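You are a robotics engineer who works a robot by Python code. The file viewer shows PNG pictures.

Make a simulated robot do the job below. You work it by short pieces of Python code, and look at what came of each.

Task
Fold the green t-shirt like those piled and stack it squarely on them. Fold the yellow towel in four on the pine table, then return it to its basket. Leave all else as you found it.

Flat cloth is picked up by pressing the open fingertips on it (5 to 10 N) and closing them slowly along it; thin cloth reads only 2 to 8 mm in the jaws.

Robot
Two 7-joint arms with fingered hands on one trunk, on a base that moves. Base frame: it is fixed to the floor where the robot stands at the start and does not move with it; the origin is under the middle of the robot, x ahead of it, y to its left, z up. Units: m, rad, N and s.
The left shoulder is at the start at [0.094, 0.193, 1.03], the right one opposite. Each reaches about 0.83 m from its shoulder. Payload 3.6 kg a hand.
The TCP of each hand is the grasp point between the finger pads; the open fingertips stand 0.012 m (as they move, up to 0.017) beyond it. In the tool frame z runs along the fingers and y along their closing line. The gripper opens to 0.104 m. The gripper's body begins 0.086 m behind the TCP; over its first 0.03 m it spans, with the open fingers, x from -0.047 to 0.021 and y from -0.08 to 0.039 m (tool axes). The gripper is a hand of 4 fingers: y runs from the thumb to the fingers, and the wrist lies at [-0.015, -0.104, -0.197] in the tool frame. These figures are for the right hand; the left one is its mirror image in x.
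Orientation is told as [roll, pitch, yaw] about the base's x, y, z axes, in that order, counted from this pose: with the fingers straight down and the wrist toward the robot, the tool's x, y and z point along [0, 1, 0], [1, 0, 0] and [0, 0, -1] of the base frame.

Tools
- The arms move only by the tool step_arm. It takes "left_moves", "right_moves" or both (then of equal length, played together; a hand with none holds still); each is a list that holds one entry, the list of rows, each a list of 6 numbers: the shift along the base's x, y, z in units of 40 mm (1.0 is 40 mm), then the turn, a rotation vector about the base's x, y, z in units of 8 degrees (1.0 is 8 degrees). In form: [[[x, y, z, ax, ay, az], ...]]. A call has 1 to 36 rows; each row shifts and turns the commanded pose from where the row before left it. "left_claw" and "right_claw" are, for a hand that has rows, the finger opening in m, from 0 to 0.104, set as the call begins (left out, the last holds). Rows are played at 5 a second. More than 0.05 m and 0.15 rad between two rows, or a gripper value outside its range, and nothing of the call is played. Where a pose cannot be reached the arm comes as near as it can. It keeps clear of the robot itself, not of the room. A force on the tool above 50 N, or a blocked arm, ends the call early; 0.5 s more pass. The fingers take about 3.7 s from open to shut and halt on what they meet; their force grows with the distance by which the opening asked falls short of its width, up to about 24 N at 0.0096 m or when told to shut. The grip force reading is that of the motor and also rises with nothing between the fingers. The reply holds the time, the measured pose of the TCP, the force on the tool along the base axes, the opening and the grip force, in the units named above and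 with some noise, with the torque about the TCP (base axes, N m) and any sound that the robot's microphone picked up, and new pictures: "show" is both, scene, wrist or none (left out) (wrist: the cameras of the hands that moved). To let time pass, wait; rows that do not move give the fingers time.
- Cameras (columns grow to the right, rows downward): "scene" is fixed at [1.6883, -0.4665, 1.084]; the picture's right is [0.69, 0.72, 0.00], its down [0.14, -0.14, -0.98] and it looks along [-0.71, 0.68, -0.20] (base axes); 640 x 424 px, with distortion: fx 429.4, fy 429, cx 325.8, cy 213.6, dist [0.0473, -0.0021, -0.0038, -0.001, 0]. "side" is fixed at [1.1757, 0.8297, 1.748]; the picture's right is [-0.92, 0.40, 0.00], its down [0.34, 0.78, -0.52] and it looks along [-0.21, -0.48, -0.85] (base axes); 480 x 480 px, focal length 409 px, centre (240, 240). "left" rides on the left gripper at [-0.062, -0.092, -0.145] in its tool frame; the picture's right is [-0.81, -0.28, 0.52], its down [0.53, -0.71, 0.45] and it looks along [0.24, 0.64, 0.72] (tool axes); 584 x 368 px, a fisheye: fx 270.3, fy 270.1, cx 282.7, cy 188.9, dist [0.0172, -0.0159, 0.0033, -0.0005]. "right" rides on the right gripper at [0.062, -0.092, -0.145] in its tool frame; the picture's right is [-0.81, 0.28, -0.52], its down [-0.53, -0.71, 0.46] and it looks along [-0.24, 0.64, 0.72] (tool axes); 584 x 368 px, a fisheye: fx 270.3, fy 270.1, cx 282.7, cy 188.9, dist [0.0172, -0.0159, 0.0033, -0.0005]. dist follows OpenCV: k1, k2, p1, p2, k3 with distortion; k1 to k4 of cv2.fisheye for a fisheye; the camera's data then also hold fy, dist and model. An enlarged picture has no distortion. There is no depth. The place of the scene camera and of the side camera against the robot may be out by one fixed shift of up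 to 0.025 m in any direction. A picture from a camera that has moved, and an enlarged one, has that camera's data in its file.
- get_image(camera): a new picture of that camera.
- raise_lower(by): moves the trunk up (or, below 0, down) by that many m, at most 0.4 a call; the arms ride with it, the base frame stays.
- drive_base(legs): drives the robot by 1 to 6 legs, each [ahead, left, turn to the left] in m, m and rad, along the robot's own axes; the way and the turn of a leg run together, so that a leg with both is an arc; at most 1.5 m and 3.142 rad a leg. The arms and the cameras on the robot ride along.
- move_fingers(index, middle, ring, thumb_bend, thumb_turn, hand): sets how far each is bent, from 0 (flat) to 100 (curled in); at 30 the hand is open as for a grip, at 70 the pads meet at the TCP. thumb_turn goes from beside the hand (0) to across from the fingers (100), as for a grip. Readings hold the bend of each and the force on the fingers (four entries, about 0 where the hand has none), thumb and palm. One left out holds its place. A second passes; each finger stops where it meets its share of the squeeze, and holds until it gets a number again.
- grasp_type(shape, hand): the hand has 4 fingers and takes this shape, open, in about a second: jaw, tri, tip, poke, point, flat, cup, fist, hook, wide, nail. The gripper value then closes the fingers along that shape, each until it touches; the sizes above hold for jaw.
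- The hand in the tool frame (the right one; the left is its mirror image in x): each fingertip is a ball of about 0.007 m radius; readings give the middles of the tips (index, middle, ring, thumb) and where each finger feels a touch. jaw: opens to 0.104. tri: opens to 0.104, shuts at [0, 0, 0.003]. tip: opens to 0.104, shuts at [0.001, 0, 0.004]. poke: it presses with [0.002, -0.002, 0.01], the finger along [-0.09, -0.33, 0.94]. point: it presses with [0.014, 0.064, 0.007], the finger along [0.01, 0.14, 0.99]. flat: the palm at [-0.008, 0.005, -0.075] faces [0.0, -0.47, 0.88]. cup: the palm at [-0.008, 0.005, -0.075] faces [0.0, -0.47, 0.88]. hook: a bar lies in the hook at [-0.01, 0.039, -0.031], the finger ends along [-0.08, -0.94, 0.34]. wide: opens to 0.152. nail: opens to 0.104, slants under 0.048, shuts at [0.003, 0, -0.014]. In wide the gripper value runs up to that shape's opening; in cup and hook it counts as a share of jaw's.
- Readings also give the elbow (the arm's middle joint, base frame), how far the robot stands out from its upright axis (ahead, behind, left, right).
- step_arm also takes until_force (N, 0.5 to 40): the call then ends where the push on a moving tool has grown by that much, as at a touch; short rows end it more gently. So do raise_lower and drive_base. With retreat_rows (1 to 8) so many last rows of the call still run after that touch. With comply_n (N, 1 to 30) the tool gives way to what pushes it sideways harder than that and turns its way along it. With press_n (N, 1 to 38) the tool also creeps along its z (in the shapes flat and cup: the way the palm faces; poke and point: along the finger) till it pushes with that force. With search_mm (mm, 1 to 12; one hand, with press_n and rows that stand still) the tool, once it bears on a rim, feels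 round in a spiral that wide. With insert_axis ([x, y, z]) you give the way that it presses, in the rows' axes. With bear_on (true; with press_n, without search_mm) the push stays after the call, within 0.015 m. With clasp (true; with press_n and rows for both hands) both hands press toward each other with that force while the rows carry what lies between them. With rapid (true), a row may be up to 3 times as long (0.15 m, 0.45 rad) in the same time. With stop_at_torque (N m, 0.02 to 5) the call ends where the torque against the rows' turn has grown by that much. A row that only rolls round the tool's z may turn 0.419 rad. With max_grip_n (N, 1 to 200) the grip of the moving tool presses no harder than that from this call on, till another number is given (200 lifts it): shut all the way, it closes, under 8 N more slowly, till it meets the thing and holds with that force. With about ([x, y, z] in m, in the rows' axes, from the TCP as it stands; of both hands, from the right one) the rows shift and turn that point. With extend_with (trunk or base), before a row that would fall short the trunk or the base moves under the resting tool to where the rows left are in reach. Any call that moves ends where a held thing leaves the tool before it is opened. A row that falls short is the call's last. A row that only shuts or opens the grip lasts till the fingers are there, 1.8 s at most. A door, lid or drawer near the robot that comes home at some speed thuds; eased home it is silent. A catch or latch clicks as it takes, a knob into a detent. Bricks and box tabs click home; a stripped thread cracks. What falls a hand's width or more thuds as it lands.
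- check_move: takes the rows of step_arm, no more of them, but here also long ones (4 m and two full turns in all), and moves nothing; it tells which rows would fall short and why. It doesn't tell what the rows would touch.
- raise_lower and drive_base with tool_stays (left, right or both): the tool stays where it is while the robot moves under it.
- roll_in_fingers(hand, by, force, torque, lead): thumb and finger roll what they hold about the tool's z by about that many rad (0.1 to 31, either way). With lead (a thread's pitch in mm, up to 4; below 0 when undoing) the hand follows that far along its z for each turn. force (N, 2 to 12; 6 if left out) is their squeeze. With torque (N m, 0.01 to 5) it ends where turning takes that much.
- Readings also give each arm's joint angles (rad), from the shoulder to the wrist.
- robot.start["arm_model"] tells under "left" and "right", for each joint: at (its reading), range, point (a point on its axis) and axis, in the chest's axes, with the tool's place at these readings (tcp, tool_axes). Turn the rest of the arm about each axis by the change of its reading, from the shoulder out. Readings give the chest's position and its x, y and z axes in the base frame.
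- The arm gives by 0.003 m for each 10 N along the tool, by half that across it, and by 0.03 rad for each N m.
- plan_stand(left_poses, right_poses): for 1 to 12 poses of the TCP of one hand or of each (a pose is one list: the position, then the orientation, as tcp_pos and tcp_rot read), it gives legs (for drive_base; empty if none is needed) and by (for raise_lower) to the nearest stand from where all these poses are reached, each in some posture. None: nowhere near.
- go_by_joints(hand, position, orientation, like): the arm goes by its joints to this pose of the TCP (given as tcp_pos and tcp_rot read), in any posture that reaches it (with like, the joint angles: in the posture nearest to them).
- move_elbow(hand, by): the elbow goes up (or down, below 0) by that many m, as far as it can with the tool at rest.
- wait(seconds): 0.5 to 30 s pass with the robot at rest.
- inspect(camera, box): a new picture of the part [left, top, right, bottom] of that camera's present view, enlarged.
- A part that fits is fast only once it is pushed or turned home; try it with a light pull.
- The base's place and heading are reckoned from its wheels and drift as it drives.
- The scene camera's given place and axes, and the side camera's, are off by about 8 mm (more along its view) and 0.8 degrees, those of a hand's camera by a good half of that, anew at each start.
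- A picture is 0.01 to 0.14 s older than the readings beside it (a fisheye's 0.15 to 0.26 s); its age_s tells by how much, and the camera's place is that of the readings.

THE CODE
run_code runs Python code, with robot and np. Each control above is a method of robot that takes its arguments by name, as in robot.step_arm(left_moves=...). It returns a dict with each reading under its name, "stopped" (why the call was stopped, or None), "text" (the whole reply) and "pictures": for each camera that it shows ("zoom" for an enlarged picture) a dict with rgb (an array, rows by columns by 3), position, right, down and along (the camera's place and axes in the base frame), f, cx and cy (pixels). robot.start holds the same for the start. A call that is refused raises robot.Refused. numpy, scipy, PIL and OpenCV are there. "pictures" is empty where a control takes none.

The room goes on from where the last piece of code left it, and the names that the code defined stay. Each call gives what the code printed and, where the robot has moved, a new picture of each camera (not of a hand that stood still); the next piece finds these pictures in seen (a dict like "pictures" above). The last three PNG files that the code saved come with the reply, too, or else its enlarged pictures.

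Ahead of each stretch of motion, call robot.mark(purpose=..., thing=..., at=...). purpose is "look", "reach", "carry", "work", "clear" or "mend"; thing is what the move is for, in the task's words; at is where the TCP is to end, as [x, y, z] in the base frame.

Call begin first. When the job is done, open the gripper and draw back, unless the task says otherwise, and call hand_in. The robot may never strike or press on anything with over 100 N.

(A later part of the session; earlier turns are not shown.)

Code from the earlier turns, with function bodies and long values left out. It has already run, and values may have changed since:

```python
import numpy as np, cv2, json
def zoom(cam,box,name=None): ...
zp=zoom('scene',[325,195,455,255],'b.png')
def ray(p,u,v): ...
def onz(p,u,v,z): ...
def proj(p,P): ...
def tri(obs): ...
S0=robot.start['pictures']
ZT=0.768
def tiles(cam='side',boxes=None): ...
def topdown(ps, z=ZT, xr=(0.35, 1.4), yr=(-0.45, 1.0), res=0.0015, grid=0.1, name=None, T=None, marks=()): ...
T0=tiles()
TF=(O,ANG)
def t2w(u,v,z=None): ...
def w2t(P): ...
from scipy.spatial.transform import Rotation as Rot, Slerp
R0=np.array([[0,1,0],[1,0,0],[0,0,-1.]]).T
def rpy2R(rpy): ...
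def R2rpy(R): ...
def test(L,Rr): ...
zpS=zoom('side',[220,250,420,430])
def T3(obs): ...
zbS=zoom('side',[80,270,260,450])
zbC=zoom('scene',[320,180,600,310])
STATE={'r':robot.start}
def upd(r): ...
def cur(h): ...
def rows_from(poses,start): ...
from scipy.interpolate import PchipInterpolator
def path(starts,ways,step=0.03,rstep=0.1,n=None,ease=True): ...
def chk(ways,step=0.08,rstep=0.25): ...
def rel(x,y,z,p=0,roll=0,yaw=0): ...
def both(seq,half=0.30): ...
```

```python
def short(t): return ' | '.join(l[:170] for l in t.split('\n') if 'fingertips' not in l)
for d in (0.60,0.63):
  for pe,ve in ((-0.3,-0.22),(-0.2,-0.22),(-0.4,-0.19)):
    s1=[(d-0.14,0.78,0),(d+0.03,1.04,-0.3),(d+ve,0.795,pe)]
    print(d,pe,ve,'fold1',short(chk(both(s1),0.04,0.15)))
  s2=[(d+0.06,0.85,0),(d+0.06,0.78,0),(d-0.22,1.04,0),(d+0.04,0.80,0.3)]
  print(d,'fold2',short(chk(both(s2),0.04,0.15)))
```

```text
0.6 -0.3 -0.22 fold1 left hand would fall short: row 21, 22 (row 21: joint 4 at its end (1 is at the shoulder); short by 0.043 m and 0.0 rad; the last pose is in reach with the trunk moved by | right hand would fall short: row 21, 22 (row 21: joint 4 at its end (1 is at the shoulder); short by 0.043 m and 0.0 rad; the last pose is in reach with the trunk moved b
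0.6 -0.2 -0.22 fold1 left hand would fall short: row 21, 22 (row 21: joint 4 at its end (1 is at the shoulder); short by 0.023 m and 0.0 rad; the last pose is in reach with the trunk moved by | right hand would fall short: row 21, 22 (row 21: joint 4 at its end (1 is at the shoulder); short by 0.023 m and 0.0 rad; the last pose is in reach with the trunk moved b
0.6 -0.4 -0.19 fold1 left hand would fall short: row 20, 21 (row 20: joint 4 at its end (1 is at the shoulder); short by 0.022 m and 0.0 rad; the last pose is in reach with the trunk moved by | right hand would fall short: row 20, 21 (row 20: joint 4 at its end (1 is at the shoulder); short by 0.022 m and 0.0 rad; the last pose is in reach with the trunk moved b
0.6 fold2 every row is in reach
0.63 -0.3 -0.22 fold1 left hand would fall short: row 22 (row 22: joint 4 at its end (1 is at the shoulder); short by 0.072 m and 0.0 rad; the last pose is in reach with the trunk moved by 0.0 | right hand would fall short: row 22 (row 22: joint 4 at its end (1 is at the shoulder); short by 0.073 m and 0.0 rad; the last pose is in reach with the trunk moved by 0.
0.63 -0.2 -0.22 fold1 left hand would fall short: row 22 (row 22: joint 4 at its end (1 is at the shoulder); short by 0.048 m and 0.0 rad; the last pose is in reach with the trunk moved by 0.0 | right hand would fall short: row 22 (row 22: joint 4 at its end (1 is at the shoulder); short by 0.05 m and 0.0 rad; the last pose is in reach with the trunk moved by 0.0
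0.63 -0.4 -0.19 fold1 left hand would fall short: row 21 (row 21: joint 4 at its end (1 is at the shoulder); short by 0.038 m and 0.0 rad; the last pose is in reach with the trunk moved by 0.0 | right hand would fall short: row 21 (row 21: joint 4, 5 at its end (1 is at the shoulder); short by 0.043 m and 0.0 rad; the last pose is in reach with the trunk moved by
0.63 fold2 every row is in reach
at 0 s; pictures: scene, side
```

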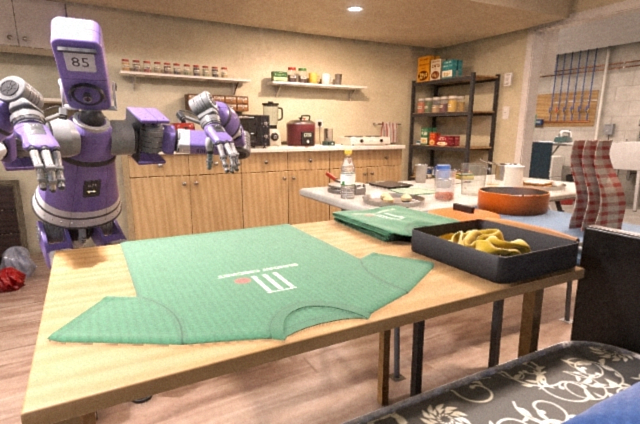

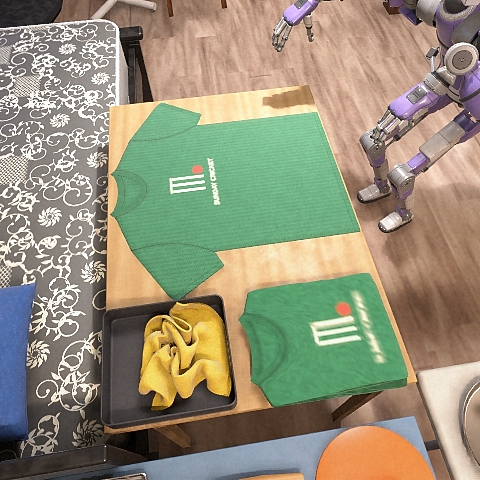

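```python
def base():
    return np.array(STATE['r']['robot x, y, heading'],float)
def leg_to(frm,to):
    th=to[2]-frm[2]; c,s=np.cos(frm[2]),np.sin(frm[2]); d=np.array(to[:2])-frm[:2]
    d=np.array([c*d[0]+s*d[1],-s*d[0]+c*d[1]])
    if abs(th)>1e-6:
        V=np.array([[np.sin(th),-(1-np.cos(th))],[1-np.cos(th),np.sin(th)]])/th
        d=np.linalg.solve(V,d)
    return [float(d[0]),float(d[1]),float(th)]
def stand(u,v,hd): return np.array(list(t2w(u,v))+[TF[1]+hd])
def brief(r):
    keys=['t','stopped','robot x, y, heading','chest position']
    print({k:r.get(k) for k in keys})
    for h in ('left','right'):
        print(h,'T',w2t(r[h+'_tcp_pos']).round(4),'rot',r[h+'_tcp_rot'],'F',r[h+'_wrist_force'],'w',r[h+'_grip_width'],'g',r[h+'_grasp_force'],'ff',r[h+'_finger forces'])
A=stand(0.335,-0.80,np.pi/2); B=stand(0.335,-0.68,np.pi/2)
legs=[leg_to(base(),A),leg_to(A,B)]
print(w2t(base()[:2]),legs)
robot.mark(purpose='reach',thing='green t-shirt',at=[float(x) for x in t2w(0.335,-0.14,0.78)])
r=upd(robot.raise_lower(by=0.07)); brief(r); print(r['chest axes'])
r=upd(robot.drive_base(legs=legs)); brief(r); print(w2t(base()[:2]),base()[2]-TF[1])
```

```text
[-0.49553872 -0.28687807] [[0.1082344725410271, -1.0445308820884358, 1.313339747168661], [0.12, -6.938893903907228e-17, 0.0]]
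{'t': 1.4, 'stopped': None, 'robot x, y, heading': [-0.0031, 0.0027, 0.001], 'chest position': [0.0657, 0.0, 1.107]}
left T [-0.1053  0.0696  1.0125] rot [0.0, 0.003, 0.002] F [-0.4, -0.3, 0.3] w 0.1036 g 0.1 ff [0.0, 0.0, 0.1, 0.0, 0.1, 0.1]
right T [ 0.0681 -0.3634  1.0073] rot [-0.002, 0.002, -0.002] F [0.4, 0.0, 0.1] w 0.1036 g 0.0 ff [0.1, 0.1, 0.0, 0.1, 0.1, 0.0]
[[0.8399, 0.0, -0.5427], [0.0, 1.0, 0.0], [0.5427, 0.0, 0.8399]]
{'t': 12.2, 'stopped': None, 'robot x, y, heading': [0.7094, -0.5833, 1.305], 'chest position': [0.7249, -0.5206, 1.1071]}
left T [ 0.0959 -0.2073  1.0134] rot [0.0, 0.002, 1.307] F [-0.1, -0.3, 0.1] w 0.1036 g 0.0 ff [0.1, 0.0, 0.1, 0.0, 0.0, 0.0]
right T [ 0.5598 -0.1535  1.0079] rot [-0.002, 0.002, 1.305] F [-0.1, -0.3, 0.0] w 0.1036 g 0.1 ff [0.0, 0.0, 0.1, 0.1, 0.0, 0.0]
[ 0.34230047 -0.67298394] 1.5614565796262356
at 12 s; pictures: scene, right, left, side
```

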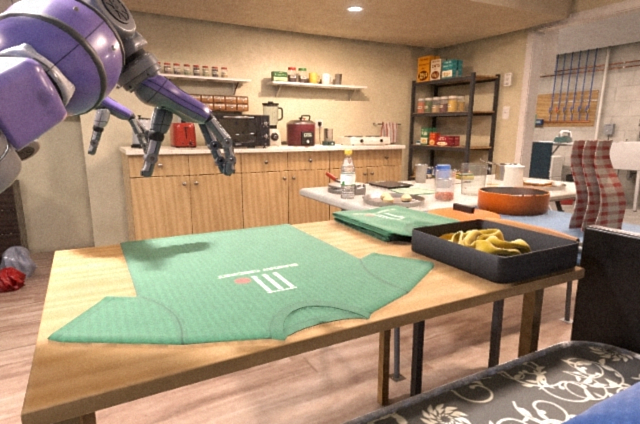

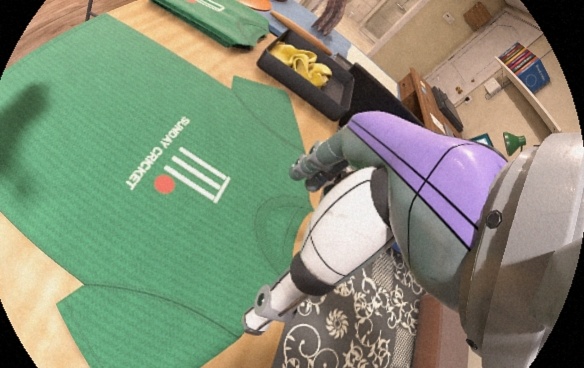

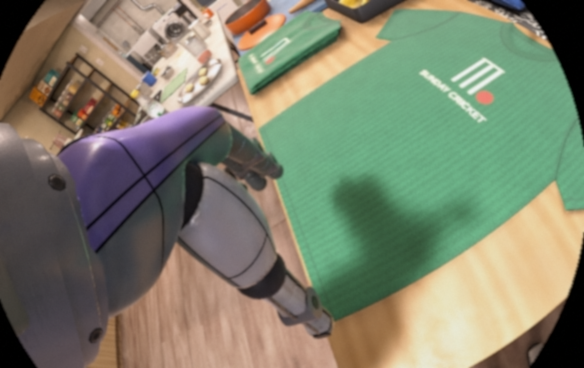

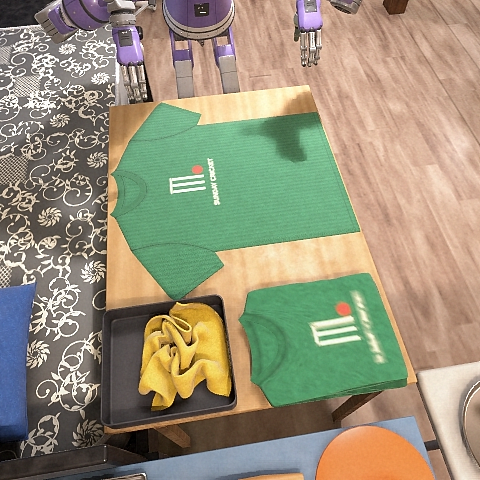

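```python
S1=dict(seen)
kw=dict(T=TF,xr=(-0.1,0.8),yr=(-0.48,0.5),res=0.00125,grid=0.05)
topdown([S1['left']],name='a.png',**kw); topdown([S1['right']],name='b.png',**kw);
def tp(u,v,z,p=0,yaw=np.pi/2,roll=0): return (t2w(u,v,z),rpy2R([roll,p,TF[1]+yaw]))
def bothS(seq,ul=0.035,ur=0.635): return {'left':[tp(ul,v,z,p) for v,z,p in seq],'right':[tp(ur,v,z,p) for v,z,p in seq]}
for dv in (0,-0.04,-0.08):
    s1=[(-0.14+dv,0.78,0),(0.03+dv,1.04,-0.3),(-0.23+dv,0.795,-0.45)]
    print(dv,'fold1',short(chk(bothS(s1),0.04,0.15)))
    s2=[(0.05+dv,0.85,0),(0.05+dv,0.78,0),(-0.23+dv,1.04,0),(0.03+dv,0.80,0.3)]
    print(dv,'fold2',short(chk(bothS(s2),0.04,0.15)))
```

```text
0 fold1 every row is in reach
0 fold2 right hand would fall short: row 28 (row 28: joint 7 at its end (1 is at the shoulder); short by 0.009 m and 0.0 rad; another posture of the arm reaches the last pose; wi
-0.04 fold1 every row is in reach
-0.04 fold2 every row is in reach
-0.08 fold1 left hand would fall short: row 22, 23 (row 22: joint 4 at its end (1 is at the shoulder); short by 0.045 m and 0.0 rad; the last pose is in reach with the trunk moved by | right hand would fall short: row 22, 23 (row 22: joint 4, 5 at its end (1 is at the shoulder); short by 0.066 m and 0.0 rad; the last pose is in reach with the trunk move
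-0.08 fold2 every row is in reach
at 12 s; pictures: scene, side, a.png, b.png
```

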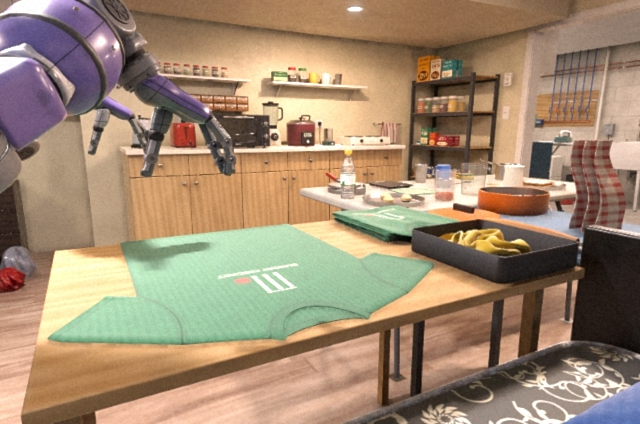

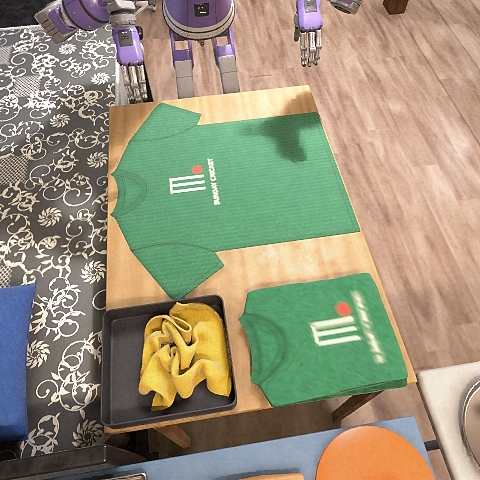

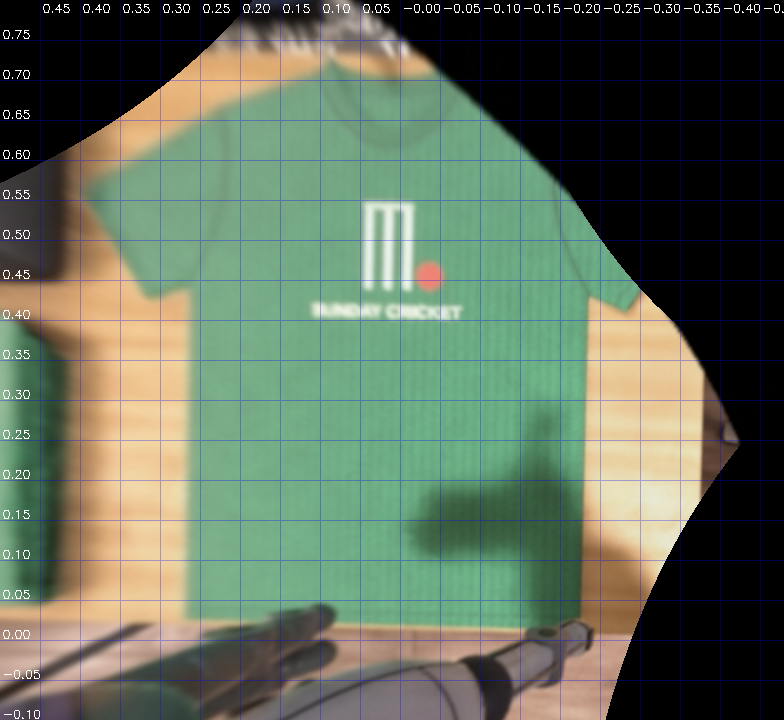

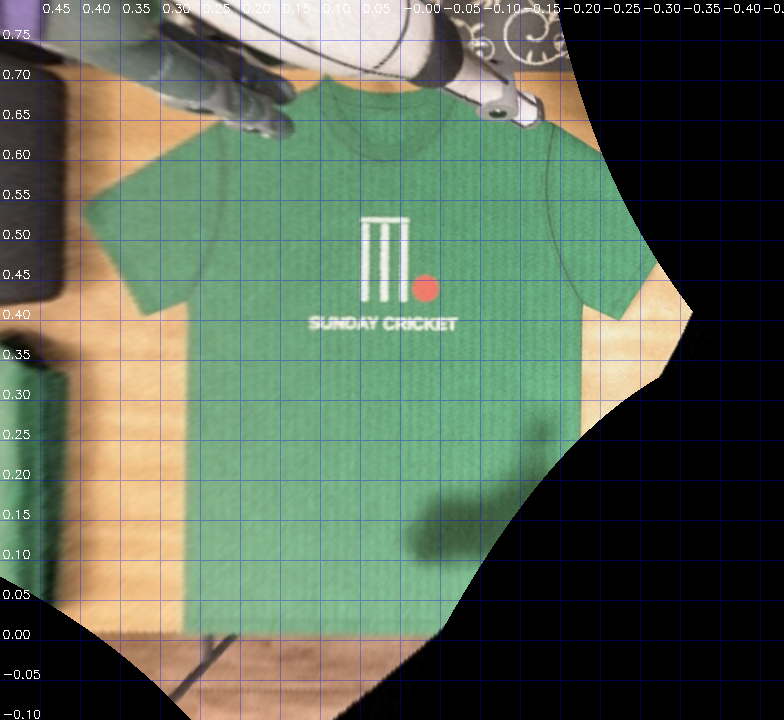

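```python
from scipy.optimize import least_squares
RES=0.00125; KW=dict(T=TF,xr=(-0.1,0.8),yr=(-0.48,0.78),res=RES,grid=None)
REF=topdown([S0['side']]+T0,**KW)
def gch(im):
    im=im.astype(np.float32); return cv2.GaussianBlur((im[...,1]-im[...,0])/(im.sum(2)+30),(0,0),1.2)
FE={'hemL':(0,0.249),'hemR':(-0.001,-0.249),'apL':(0.41,0.26),'apR':(0.41,-0.26),'tipL':(0.529,0.37),'tipR':(0.5275,-0.38),'ball':(0.434,-0.054),'top':(0.51,0.0),'txtL':(0.39,0.085),'colL':(0.69,0.079),'colR':(0.69,-0.078)}
def match(p,names,ref=REF,FE=FE,w=24,sr=32):
    im=topdown([p],**KW); G=gch(im); Gr=gch(ref); out=[]
    for n in names:
        u,v=FE[n]; r0=int(round((0.8-u)/RES)); c0=int(round((0.78-v)/RES))
        t=Gr[r0-w:r0+w+1,c0-w:c0+w+1]; s=G[r0-w-sr:r0+w+sr+1,c0-w-sr:c0+w+sr+1]
        m=cv2.matchTemplate(s,t,cv2.TM_CCOEFF_NORMED); _,mx,_,loc=cv2.minMaxLoc(m)
        ur,vr=0.8-r0*RES,0.78-c0*RES
        um,vm=ur-(loc[1]-sr)*RES,vr-(loc[0]-sr)*RES
        px=proj(p,t2w(um,vm,ZT))[0]
        print(n,round(mx,2),round(um-ur,4),round(vm-vr,4),px.round(0))
        if mx>0.85: out.append((n,(ur,vr),px))
    return out
OB={}
for key,p,names in [((0,'left'),S0['left'],['hemR','apR','apL','ball','top','txtL','colL','colR']),((0,'right'),S0['right'],['hemR','hemL','apR','tipR','ball','top','txtL']),
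                    ((1,'left'),S1['left'],['hemL','apL','apR','tipL','ball','top','txtL','colL']),((1,'right'),S1['right'],['hemL','apL','apR','tipL','ball','top','txtL'])]:
    print(key); OB[key]=(p,match(p,names))
```

```text
(0, 'left')
hemR 0.94 0.0 0.0063 [543. 132.]
apR 0.92 -0.0025 0.0 [431.   7.]
apL 0.95 -0.0025 -0.0012 [243.  93.]
ball 0.95 0.0 0.0025 [350.  33.]
top 0.91 -0.0025 0.0013 [325.  30.]
txtL 0.91 0.0 0.0025 [302.  65.]
colL 0.9 -0.0112 -0.005 [295.  21.]
colR 0.87 0.0262 -0.025 [342.  -6.]
(0, 'right')
hemR 0.99 0.0025 0.0162 [ 92. 239.]
hemL 0.28 0.04 -0.0025 [-0. 30.]
apR 0.99 -0.005 0.0162 [276. 108.]
tipR 0.86 -0.005 0.0275 [334. 125.]
ball 0.97 -0.0037 0.0175 [215.  44.]
top 0.93 -0.005 0.0175 [221.  27.]
txtL 0.95 -0.0025 0.0175 [164.  15.]
(1, 'left')
hemL 0.95 0.0288 0.0187 [259. 128.]
apL 0.96 0.0275 0.0125 [388.  40.]
apR 0.99 0.015 0.0125 [557. 187.]
tipL 0.95 0.0238 0.0137 [395.  11.]
ball 0.98 0.02 0.0163 [484.  97.]
top 0.93 0.0225 0.015 [490.  66.]
txtL 0.95 0.0225 0.0188 [423.  72.]
colL 0.96 0.0212 0.0063 [510.  24.]
(1, 'right')
hemL 0.95 0.0075 0.0225 [105.  12.]
apL 0.98 0.01 0.015 [231.  86.]
apR 0.99 0.0037 0.02 [ 75. 289.]
tipL 0.97 0.0025 0.0175 [282.  91.]
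ball 1.0 0.005 0.0213 [163. 184.]
top 0.99 0.005 0.02 [217. 185.]
txtL 0.98 0.0062 0.0213 [184. 120.]
at 12 s; pictures: none, as the robot has not moved
```

```python
def corr(p,e):
    q=dict(p); M=np.stack([p['right'],p['down'],p['along']],1).astype(float)
    q['position']=np.array(p['position'])+M@e[3:6]
    M=M@Rot.from_rotvec(e[:3]).as_matrix(); q['right'],q['down'],q['along']=M.T
    return q
def app(off,uv):  # map coords -> odometry table coords
    c,s=np.cos(off[2]),np.sin(off[2]); d=np.array(uv[:2])-[0.35,0]
    return np.array([0.35+c*d[0]-s*d[1]+off[0],s*d[0]+c*d[1]+off[1]])
def res(x):
    E={'left':x[0:6],'right':x[6:12]}; offs=[x[12:15],x[15:18]]; z=x[18]; sc=1+x[19]; out=[]
    for (k,h),(p,obs) in OB.items():
        q=corr(p,E[h])
        for n,uv,px in obs:
            if (k,h,n) in [(0,'left','colR'),(0,'right','tipR')]: continue
            a=app(offs[k],np.array(uv)*sc); out+=list((proj(q,t2w(a[0],a[1],z))[0]-px)/0.8)
    for h in E: out+=list(E[h][:3]/0.008)+list(E[h][3:]/0.003)
    out+=[(z-ZT)/0.015,x[19]/0.01]
    return np.array(out)
x0=np.zeros(20);x0[18]=ZT
sol=least_squares(res,x0,loss='soft_l1'); x=sol.x
print(x.round(4),np.sqrt(np.mean(sol.fun**2)))
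print(np.sqrt(np.diag(np.linalg.inv(sol.jac.T@sol.jac))).round(4))
ECAM={'left':x[0:6],'right':x[6:12]}
```

```text
[-2.000e-03 -1.780e-02 -8.000e-03 -3.000e-04 -1.000e-04  1.800e-03
  5.000e-04  1.240e-02  4.300e-03  6.000e-04  7.000e-04 -1.400e-03
  5.000e-03  1.510e-02 -5.000e-04  8.800e-03  2.500e-02 -1.330e-02
  7.689e-01  4.000e-03] 0.7714529779548182
[0.0048 0.0054 0.0058 0.0028 0.0027 0.0029 0.0051 0.0066 0.0058 0.0028
 0.0028 0.0028 0.0033 0.0044 0.0072 0.0045 0.0038 0.0073 0.0041 0.0083]
at 12 s; pictures: none, as the robot has not moved
```

```python
OFF=x[15:18].copy(); SC=1.004; ZT=0.769
def m2w(u,v,z):
    a=app(OFF,np.array([u,v])*SC); return t2w(a[0],a[1],z)
def w2m(P):
    t=w2t(P); c,s=np.cos(OFF[2]),np.sin(OFF[2]); d=t[:2]-[0.35+OFF[0],OFF[1]]
    return np.array([(0.35+c*d[0]+s*d[1])/SC,(-s*d[0]+c*d[1])/SC]+list(t[2:]))
def mp(u,v,z,p=0,yaw=np.pi/2,roll=0): return (m2w(u,v,z),rpy2R([roll,p,TF[1]+OFF[2]+yaw]))
def brief(r):
    print('t',r['t'],'stopped',r['stopped'],'chest',r['chest position'])
    for h in ('left','right'):
        print(h,'M',w2m(r[h+'_tcp_pos']).round(4),'rot',r[h+'_tcp_rot'],'F',r[h+'_wrist_force'],'w',r[h+'_grip_width'],'g',r[h+'_grasp_force'],'ff',r[h+'_finger forces'])
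def go(ways,claw=None,step=0.03,rstep=0.1,n=None,ease=True,hold=0,quiet=False,**kw):
    st={h:cur(h) for h in ways}; pp=path(st,ways,step,rstep,n,ease)
    rows={h:rows_from(pp[h],st[h])+[[0.]*6]*hold for h in ways}
    N=len(next(iter(rows.values())))
    for h in rows:
        a=np.array(rows[h]); assert np.linalg.norm(a[:,:3],axis=1).max()*0.04<=0.0499 and np.linalg.norm(a[:,3:],axis=1).max()*np.deg2rad(8)<=0.1499,'row too long'
    for i in range(0,N,36):
        a={h+'_moves':[rows[h][i:i+36]] for h in rows}
        if claw is not None and i==0:
            for h in rows:
                c=claw.get(h) if isinstance(claw,dict) else claw
                if c is not None: a[h+'_claw']=c
        r=upd(robot.step_arm(**a,**kw))
        if r['stopped']: break
    if not quiet: brief(r)
    return r
def still(hands,n,claw=None,quiet=False,**kw):
    a={h+'_moves':[[[0.]*6]*n] for h in hands}
    if claw is not None:
        for h in hands: a[h+'_claw']=claw[h] if isinstance(claw,dict) else claw
    r=upd(robot.step_arm(**a,**kw))
    if not quiet: brief(r)
    return r
def mark(purpose,thing,P): robot.mark(purpose=purpose,thing=thing,at=[float(a) for a in P])
LR=('left','right')
def bS(seq,ul=0.035,ur=0.635): return {'left':[mp(ul,v,z,p) for v,z,p in seq],'right':[mp(ur,v,z,p) for v,z,p in seq]}
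print(short(chk(bS([(-0.136,0.80,0),(-0.136,0.783,0),(0.02,1.04,-0.3),(-0.27,0.795,-0.45)]),0.04,0.15)))
print(short(chk(bS([(-0.02,0.85,0),(-0.02,0.783,0),(-0.28,1.04,0),(-0.04,0.80,0.3)]),0.04,0.15)))
mark('reach','green t-shirt',m2w(0.335,-0.136,0.785))
r=go(bS([(-0.136,0.81,0)]),claw=0.07)
print(r['text'])
```

```text
every row is in reach
every row is in reach
t 14.7 stopped None chest [0.7251, -0.5199, 1.1073]
left M [ 0.0354 -0.1347  0.8096] rot [-0.002, 0.003, 1.307] F [-0.3, 0.1, 0.1] w 0.0716 g 0.0 ff [0.0, 0.0, 0.0, 0.0, 0.1, 0.0]
right M [ 0.6353 -0.1351  0.8097] rot [-0.002, 0.004, 1.305] F [-0.3, 0.3, 0.1] w 0.0708 g 0.1 ff [0.0, 0.0, 0.0, 0.0, 0.0, 0.0]
t: 14.7
left_tcp_pos: [0.5633, 0.0412, 0.8096]
left_tcp_rot: [-0.002, 0.003, 1.307]
left_wrist_force: [-0.3, 0.1, 0.1]
left_torque: [0.01, -0.05, -0.02]
left_grip_width: 0.0716
left_grasp_force: 0.0
left_shape: jaw
left_bend: [43.0, 43.0, 43.0, 43.0, 99.0]
left_finger forces: [0.0, 0.0, 0.0, 0.0, 0.1, 0.0]
left_fingertips: [[-0.0058, 0.0423, 0.0044], [0.0112, 0.0422, 0.0039], [0.0272, 0.0424, -0.0002], [-0.0001, -0.0423, 0.0034]]
left_joint angles: [1.21, 1.025, -0.644, 1.847, 0.815, -1.206, 0.609]
left_elbow: [0.327, -0.266, 0.9681]
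right_tcp_pos: [1.1437, -0.1198, 0.8097]
right_tcp_rot: [-0.002, 0.004, 1.305]
right_wrist_force: [-0.3, 0.3, 0.1]
right_torque: [-0.07, -0.04, -0.02]
right_grip_width: 0.0708
right_grasp_force: 0.1
right_shape: jaw
right_bend: [43.0, 44.0, 43.0, 43.0, 99.0]
right_finger forces: [0.0, 0.0, 0.0, 0.0, 0.0, 0.0]
right_fingertips: [[0.0071, 0.0426, 0.0041], [-0.0104, 0.0423, 0.0044], [-0.0276, 0.0436, 0.0], [-0.0003, -0.0424, 0.0035]]
right_joint angles: [1.405, 1.122, -0.932, 1.868, -2.281, 1.107, -2.412]
right_elbow: [1.21, -0.502, 1.004]
left joints allow a turn about the tool's z of: [2.443, -2.793]
right joints allow a turn about the tool's z of: [5.585, -0.349]
trunk travel left (down, up): [-0.327, 0.209]
robot x, y, heading: [0.7094, -0.583, 1.305]
stands out: [0.64, 0.28, 0.53, 0.54]
chest position: [0.7251, -0.5199, 1.1073]
chest axes: [[0.2197, 0.8109, -0.5424], [-0.9652, 0.2615, 0.0], [0.1418, 0.5235, 0.8401]]
at 15 s; pictures: scene, right, left, side
```

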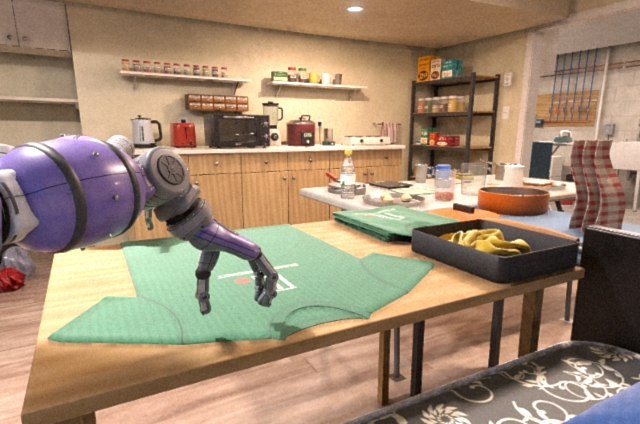

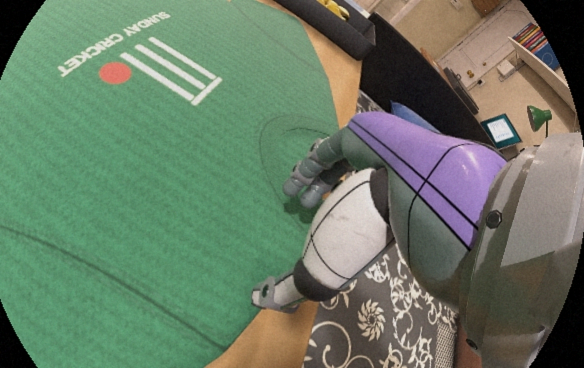

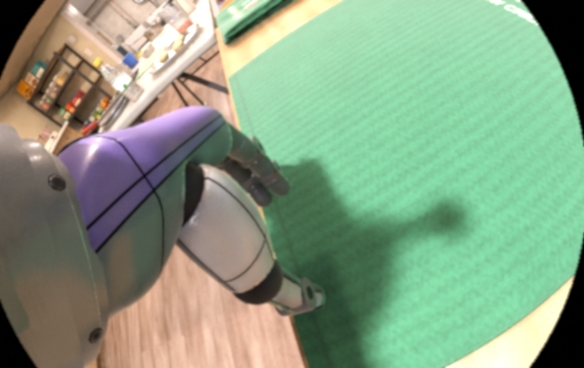

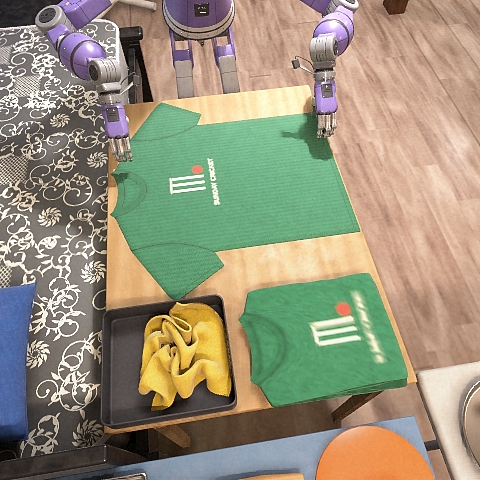

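```python
def MF():  # frame of the map in odometry coordinates
    return (m2w(0,0,0)[:2],TF[1]+OFF[2])
def wmap(h,p=None,xr=(-0.1,0.8),yr=(-0.42,0.42),z=None,name=None,res=0.00125,marks=()):
    p=p or seen[h]
    return topdown([corr(p,ECAM[h])],z=z or ZT+0.002,T=MF(),xr=xr,yr=yr,res=res,grid=0.05,name=name,marks=marks)
wmap('left',xr=(-0.1,0.3),yr=(-0.35,0.3),name='a.png',res=0.0008,marks=[(0.035,-0.136)]);
wmap('right',xr=(0.35,0.78),yr=(-0.35,0.3),name='b.png',res=0.0008,marks=[(0.635,-0.136)]);
```

```text
at 15 s; pictures: a.png, b.png
```

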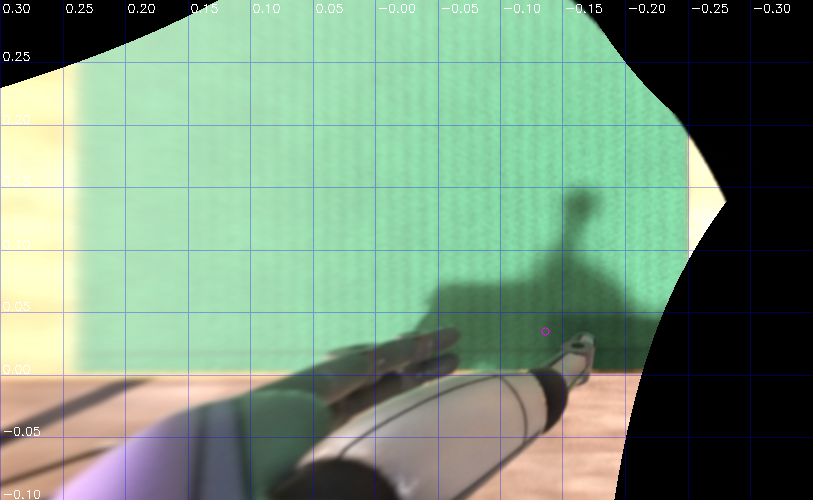

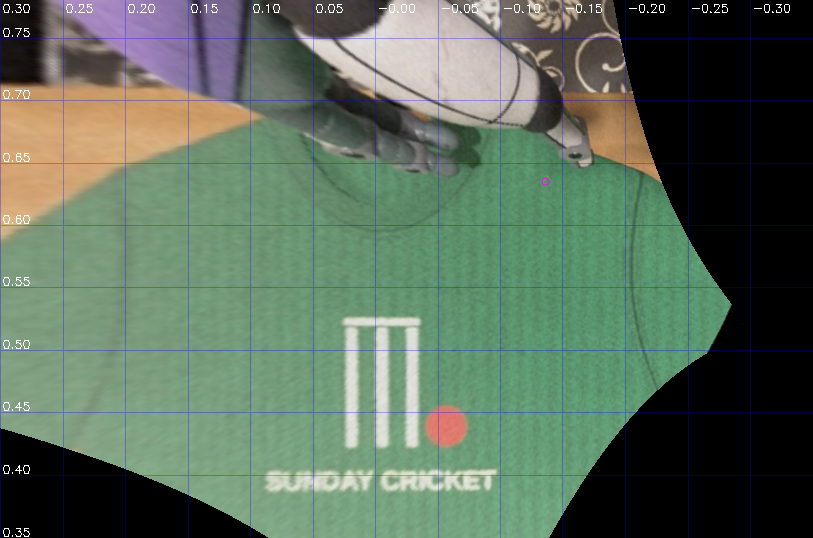

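```python
r=go(bS([(-0.137,0.780,0)]),step=0.008,ease=False,until_force=2.5)
r=still(LR,4,press_n=8)
mark('work','green t-shirt',m2w(0.335,-0.137,0.785))
r=still(LR,14,claw=0.0,press_n=8)
print(r['text'])
```

```text
t 16.4 stopped None chest [0.7251, -0.5199, 1.1073]
left M [ 0.0351 -0.1372  0.7799] rot [-0.002, 0.004, 1.299] F [-0.6, -0.1, 0.1] w 0.0716 g 0.0 ff [0.0, 0.0, 0.0, 0.1, 0.0, 0.0]
right M [ 0.6343 -0.1368  0.7802] rot [0.005, -0.004, 1.297] F [0.1, 0.5, 0.0] w 0.0708 g 0.0 ff [0.1, 0.0, 0.0, 0.0, 0.0, 0.0]
t 17.6 stopped None chest [0.7247, -0.521, 1.1075]
left M [ 0.0348 -0.1365  0.7722] rot [-0.002, -0.005, 1.299] F [-0.4, -0.1, 8.2] w 0.0696 g 0.1 ff [0.0, 0.1, 0.1, 0.0, 0.1, 0.0]
right M [ 0.6346 -0.1363  0.7722] rot [0.005, -0.005, 1.297] F [-0.5, -0.4, 8.8] w 0.0708 g 0.0 ff [0.1, 0.0, 0.0, 0.1, 0.0, 0.0]
t 23.8 stopped None chest [0.7248, -0.5212, 1.1074]
left M [ 0.0354 -0.1374  0.7733] rot [0.002, -0.005, 1.299] F [0.5, -1.6, 8.0] w 0.0 g 23.9 ff [0.0, 0.0, 0.0, 0.0, 0.1, 0.1]
right M [ 0.6346 -0.1369  0.7732] rot [0.007, -0.005, 1.297] F [-0.3, -0.7, 8.2] w 0.0 g 24.3 ff [0.0, 0.0, 0.1, 0.0, 0.1, 0.0]
t: 23.8
left_tcp_pos: [0.5626, 0.0385, 0.7733]
left_tcp_rot: [0.002, -0.005, 1.299]
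left_wrist_force: [0.5, -1.6, 8.0]
left_mean force: [0.4, -1.29, 7.93]
left_torque: [-0.1, 0.02, 0.0]
left_grip_width: 0.0
left_grasp_force: 23.9
left_shape: jaw
left_bend: [69.0, 71.0, 72.0, 69.0, 100.0]
left_finger forces: [0.0, 0.0, 0.0, 0.0, 0.1, 0.1]
left_fingertips: [[-0.0067, 0.0027, 0.0043], [0.0132, 0.0026, 0.0038], [0.0263, -0.0008, -0.0001], [-0.0001, -0.0122, 0.0035]]
left_joint angles: [1.138, 1.007, -0.66, 1.815, 0.754, -1.117, 0.609]
left_elbow: [0.329, -0.274, 0.955]
right_tcp_pos: [1.1426, -0.1213, 0.7732]
right_tcp_rot: [0.007, -0.005, 1.297]
right_wrist_force: [-0.3, -0.7, 8.2]
right_mean force: [-0.35, -0.57, 7.88]
right_torque: [-0.12, 0.08, 0.02]
right_grip_width: 0.0
right_grasp_force: 24.3
right_shape: jaw
right_bend: [70.0, 71.0, 71.0, 67.0, 100.0]
right_finger forces: [0.0, 0.0, 0.1, 0.0, 0.1, 0.0]
right_fingertips: [[0.0061, 0.0023, 0.0041], [-0.0075, 0.0026, 0.0044], [-0.0274, 0.0002, 0.0013], [0.0012, -0.0136, 0.0036]]
right_joint angles: [1.333, 1.103, -0.953, 1.833, -2.358, 1.023, -2.372]
right_elbow: [1.206, -0.505, 0.991]
left joints allow a turn about the tool's z of: [2.269, -2.967]
right joints allow a turn about the tool's z of: [3.142, -0.349]
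trunk travel left (down, up): [-0.327, 0.209]
robot x, y, heading: [0.7094, -0.583, 1.305]
stands out: [0.61, 0.28, 0.52, 0.54]
chest position: [0.7248, -0.5212, 1.1074]
chest axes: [[0.2198, 0.8116, -0.5413], [-0.9652, 0.2615, 0.0], [0.1416, 0.5225, 0.8408]]
at 24 s; pictures: scene, right, left, side
```

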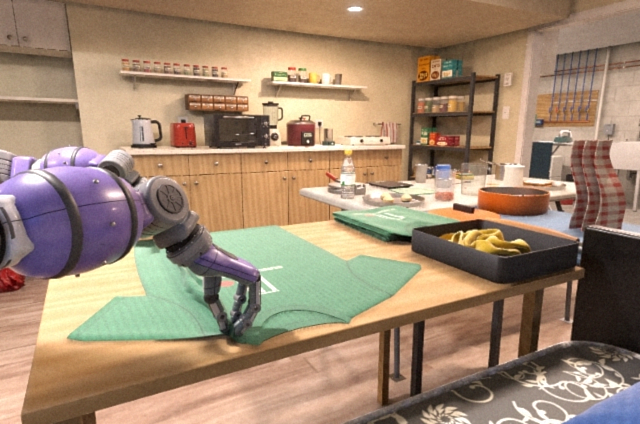

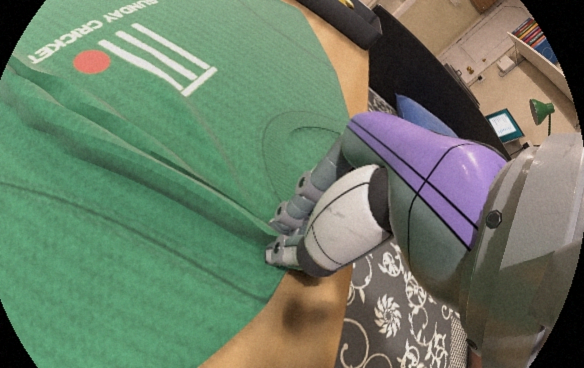

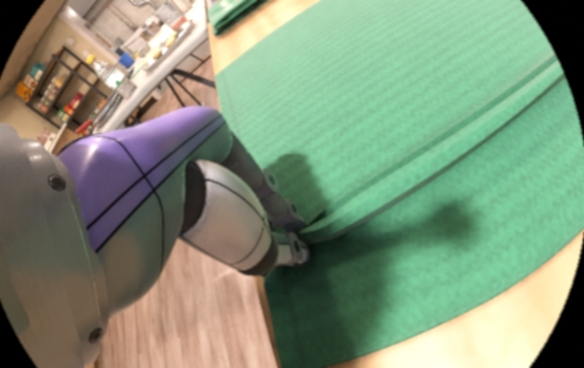

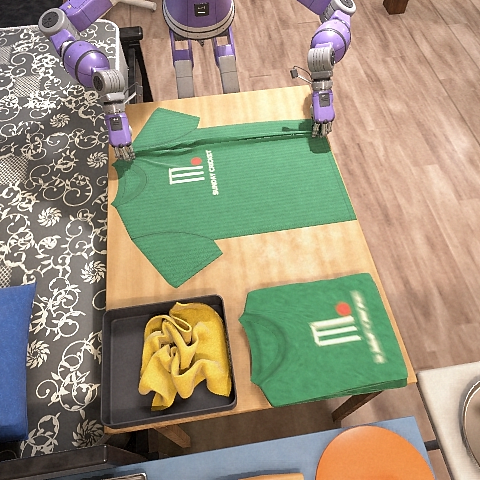

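```python
ZC=0.773  # TCP height in touch with the cloth on the table
mark('work','green t-shirt',m2w(0.335,0.0,1.02))
r=go(bS([(-0.125,0.81,-0.03),(-0.09,0.88,-0.1)],ul=0.033,ur=0.637),step=0.02)
zoom('side',[100,70,380,290],'a.png'); zoom('scene',[40,200,400,380],'b.png');
```

```text
t 25.9 stopped None chest [0.7251, -0.5199, 1.1073]
left M [ 0.0325 -0.0898  0.8749] rot [0.0, -0.096, 1.297] F [1.1, -0.4, -0.4] w 0.0 g 24.4 ff [0.0, 0.0, 0.1, 0.0, 0.1, 0.0]
right M [ 0.6367 -0.0899  0.876 ] rot [-0.007, -0.1, 1.299] F [-0.9, 0.5, -0.7] w 0.0 g 23.7 ff [0.0, 0.0, 0.1, 0.0, 0.0, 0.0]
at 26 s; pictures: scene, right, left, side, a.png, b.png
```

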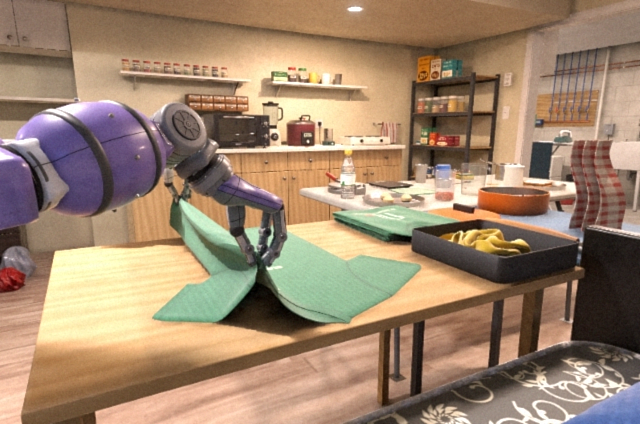

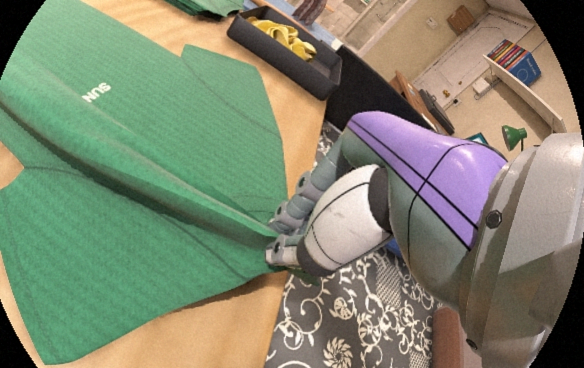

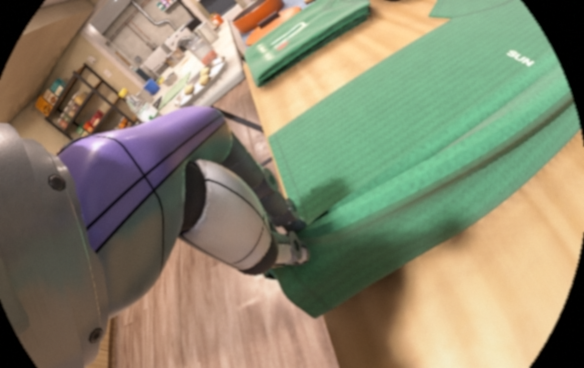

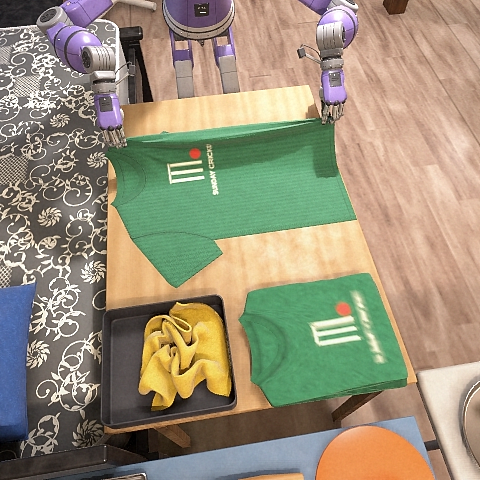

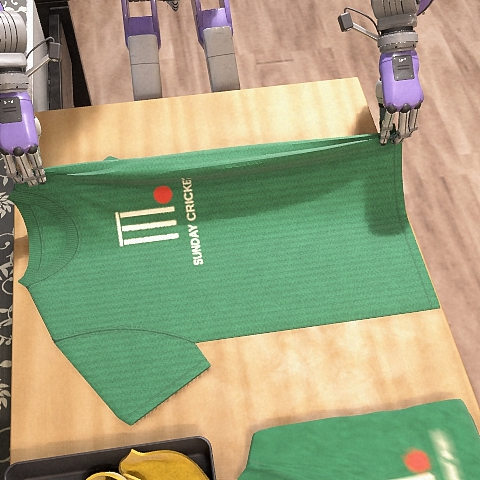

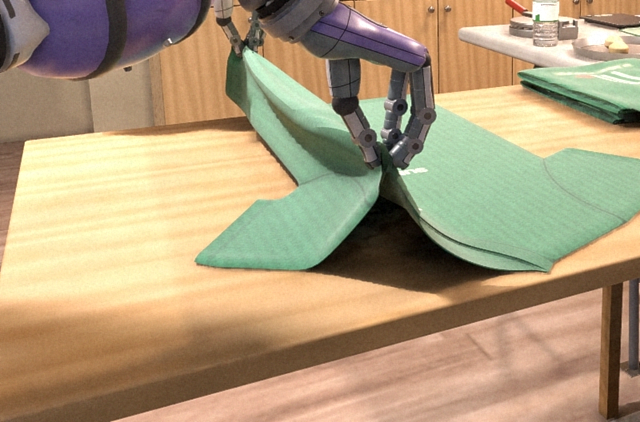

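```python
r=go(bS([(-0.03,0.97,-0.2),(0.02,1.02,-0.25)],ul=0.033,ur=0.637),step=0.02)
zoom('scene',[120,120,440,350],'a.png'); zoom('left',[200,150,460,368],'b.png');
```

```text
t 29.3 stopped None chest [0.7251, -0.5198, 1.1073]
left M [0.0334 0.0198 1.0198] rot [-0.003, -0.251, 1.302] F [0.9, -0.1, -0.2] w 0.0 g 23.4 ff [0.1, 0.0, 0.1, 0.0, 0.0, 0.1]
right M [0.6373 0.0201 1.0194] rot [0.0, -0.248, 1.306] F [-0.8, 1.1, -0.7] w 0.0 g 24.1 ff [0.1, 0.0, 0.1, 0.0, 0.0, 0.0]
at 30 s; pictures: scene, right, left, side, a.png, b.png
```

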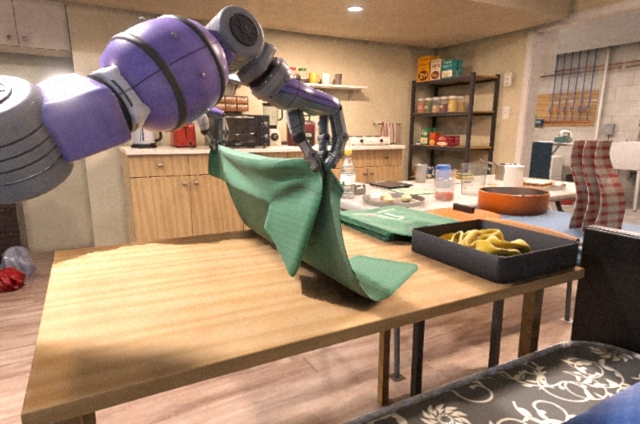

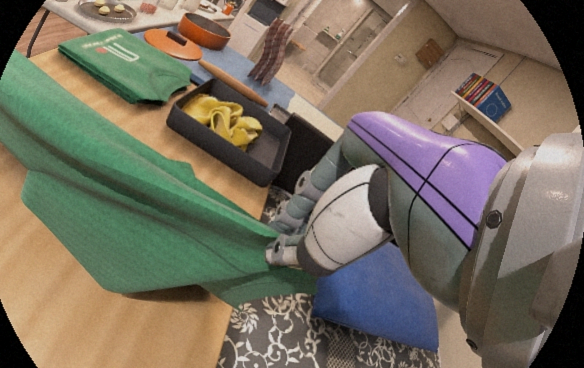

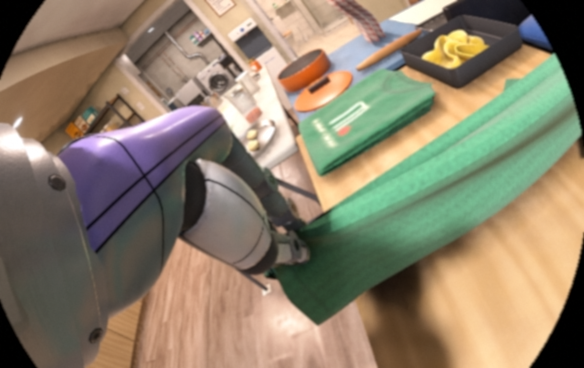

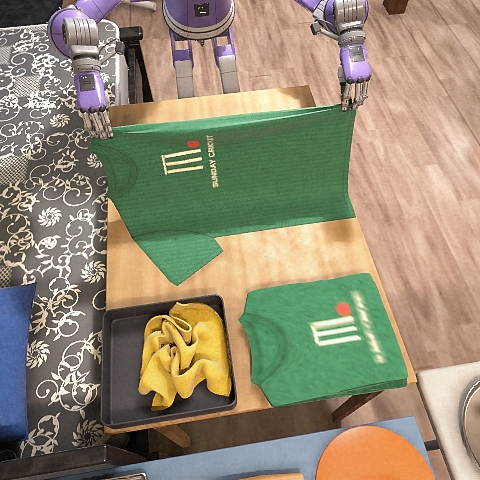

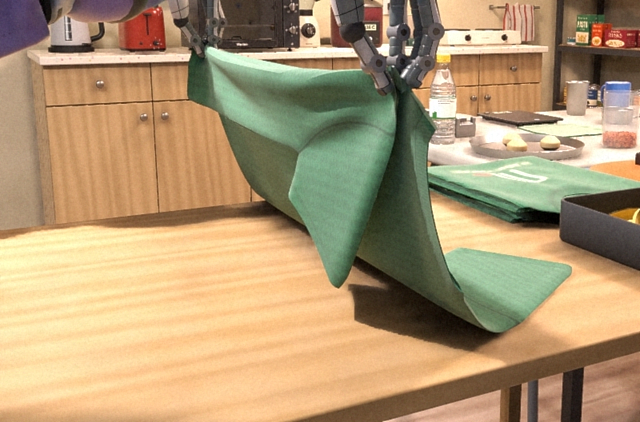

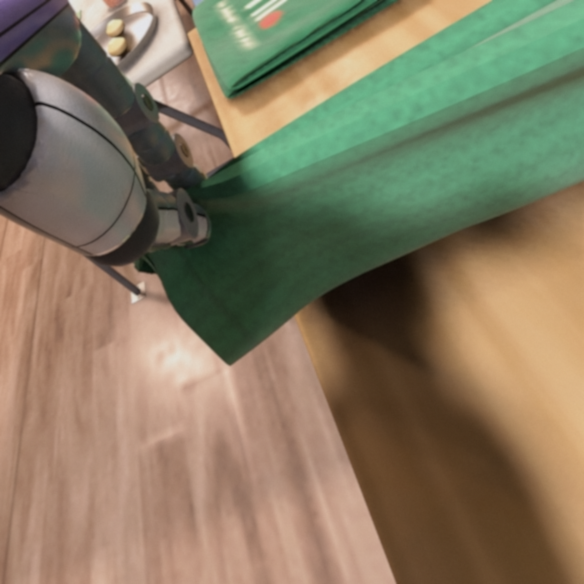

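```python
def fixcam(p):
    # fixed camera expressed in the present odometry frame (map -> odometry, and 8 mm lower)
    q=dict(p); t=w2t(p['position']); q['position']=m2w(t[0],t[1],p['position'][2]-0.007)
    Rz=Rot.from_rotvec([0,0,OFF[2]]).as_matrix()
    for k in ('right','down','along'): q[k]=Rz@np.array(p[k])
    return q
def TM(obs):
    P,e=tri(obs); return w2m(P).round(4),e
zc=zoom('scene',[120,120,440,350])
rw=corr(seen['right'],ECAM['right'])
print('tip',TM([(fixcam(zc),339,288),(rw,108,291)]))
print('sleeve low corner',TM([(fixcam(zc),290,200),(rw,23,195)]))
print('pinch',TM([(fixcam(zc),398,85),(rw,275,240)]))
```

```text
tip (array([0.5367, 0.0117, 0.7898]), [0.0002, 0.0002])
sleeve low corner (array([0.3961, 0.0154, 0.8554]), [0.0021, 0.0021])
pinch (array([0.6384, 0.0262, 1.0102]), [0.0013, 0.0013])
at 30 s; pictures: 078_zoom.png
```

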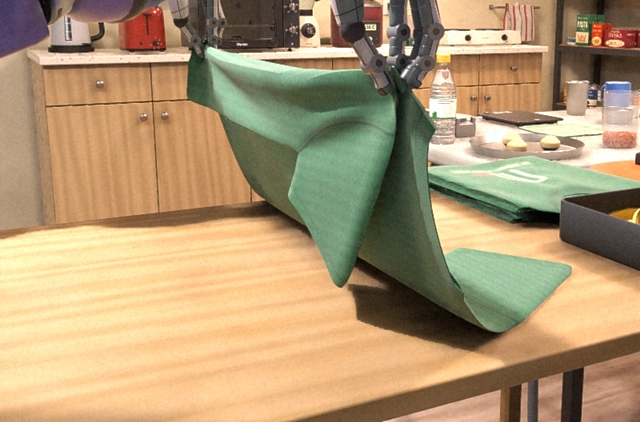

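```python
W=bS([(0.005,0.995,-0.25),(-0.06,0.955,-0.28),(-0.14,0.885,-0.33),(-0.215,0.822,-0.4),(-0.262,0.787,-0.45)],ul=0.033,ur=0.637)
print(short(chk(W,0.03,0.15)))
mark('work','green t-shirt',m2w(0.335,-0.262,0.787))
r=go(W,step=0.018)
zoom('scene',[40,200,400,380],'a.png'); zoom('side',[100,60,380,290],'b.png');
```

```text
every row is in reach
t 35.6 stopped None chest [0.7251, -0.5199, 1.1073]
left M [ 0.0333 -0.2621  0.7878] rot [0.003, -0.45, 1.3] F [0.5, 0.2, 0.0] w 0.0 g 23.8 ff [0.0, 0.0, 0.0, 0.0, 0.1, 0.0]
right M [ 0.6374 -0.2623  0.7875] rot [0.005, -0.452, 1.295] F [0.0, 1.3, -0.1] w 0.0 g 23.5 ff [0.1, 0.0, 0.1, 0.0, 0.0, 0.0]
at 36 s; pictures: scene, right, left, side, a.png, b.png
```

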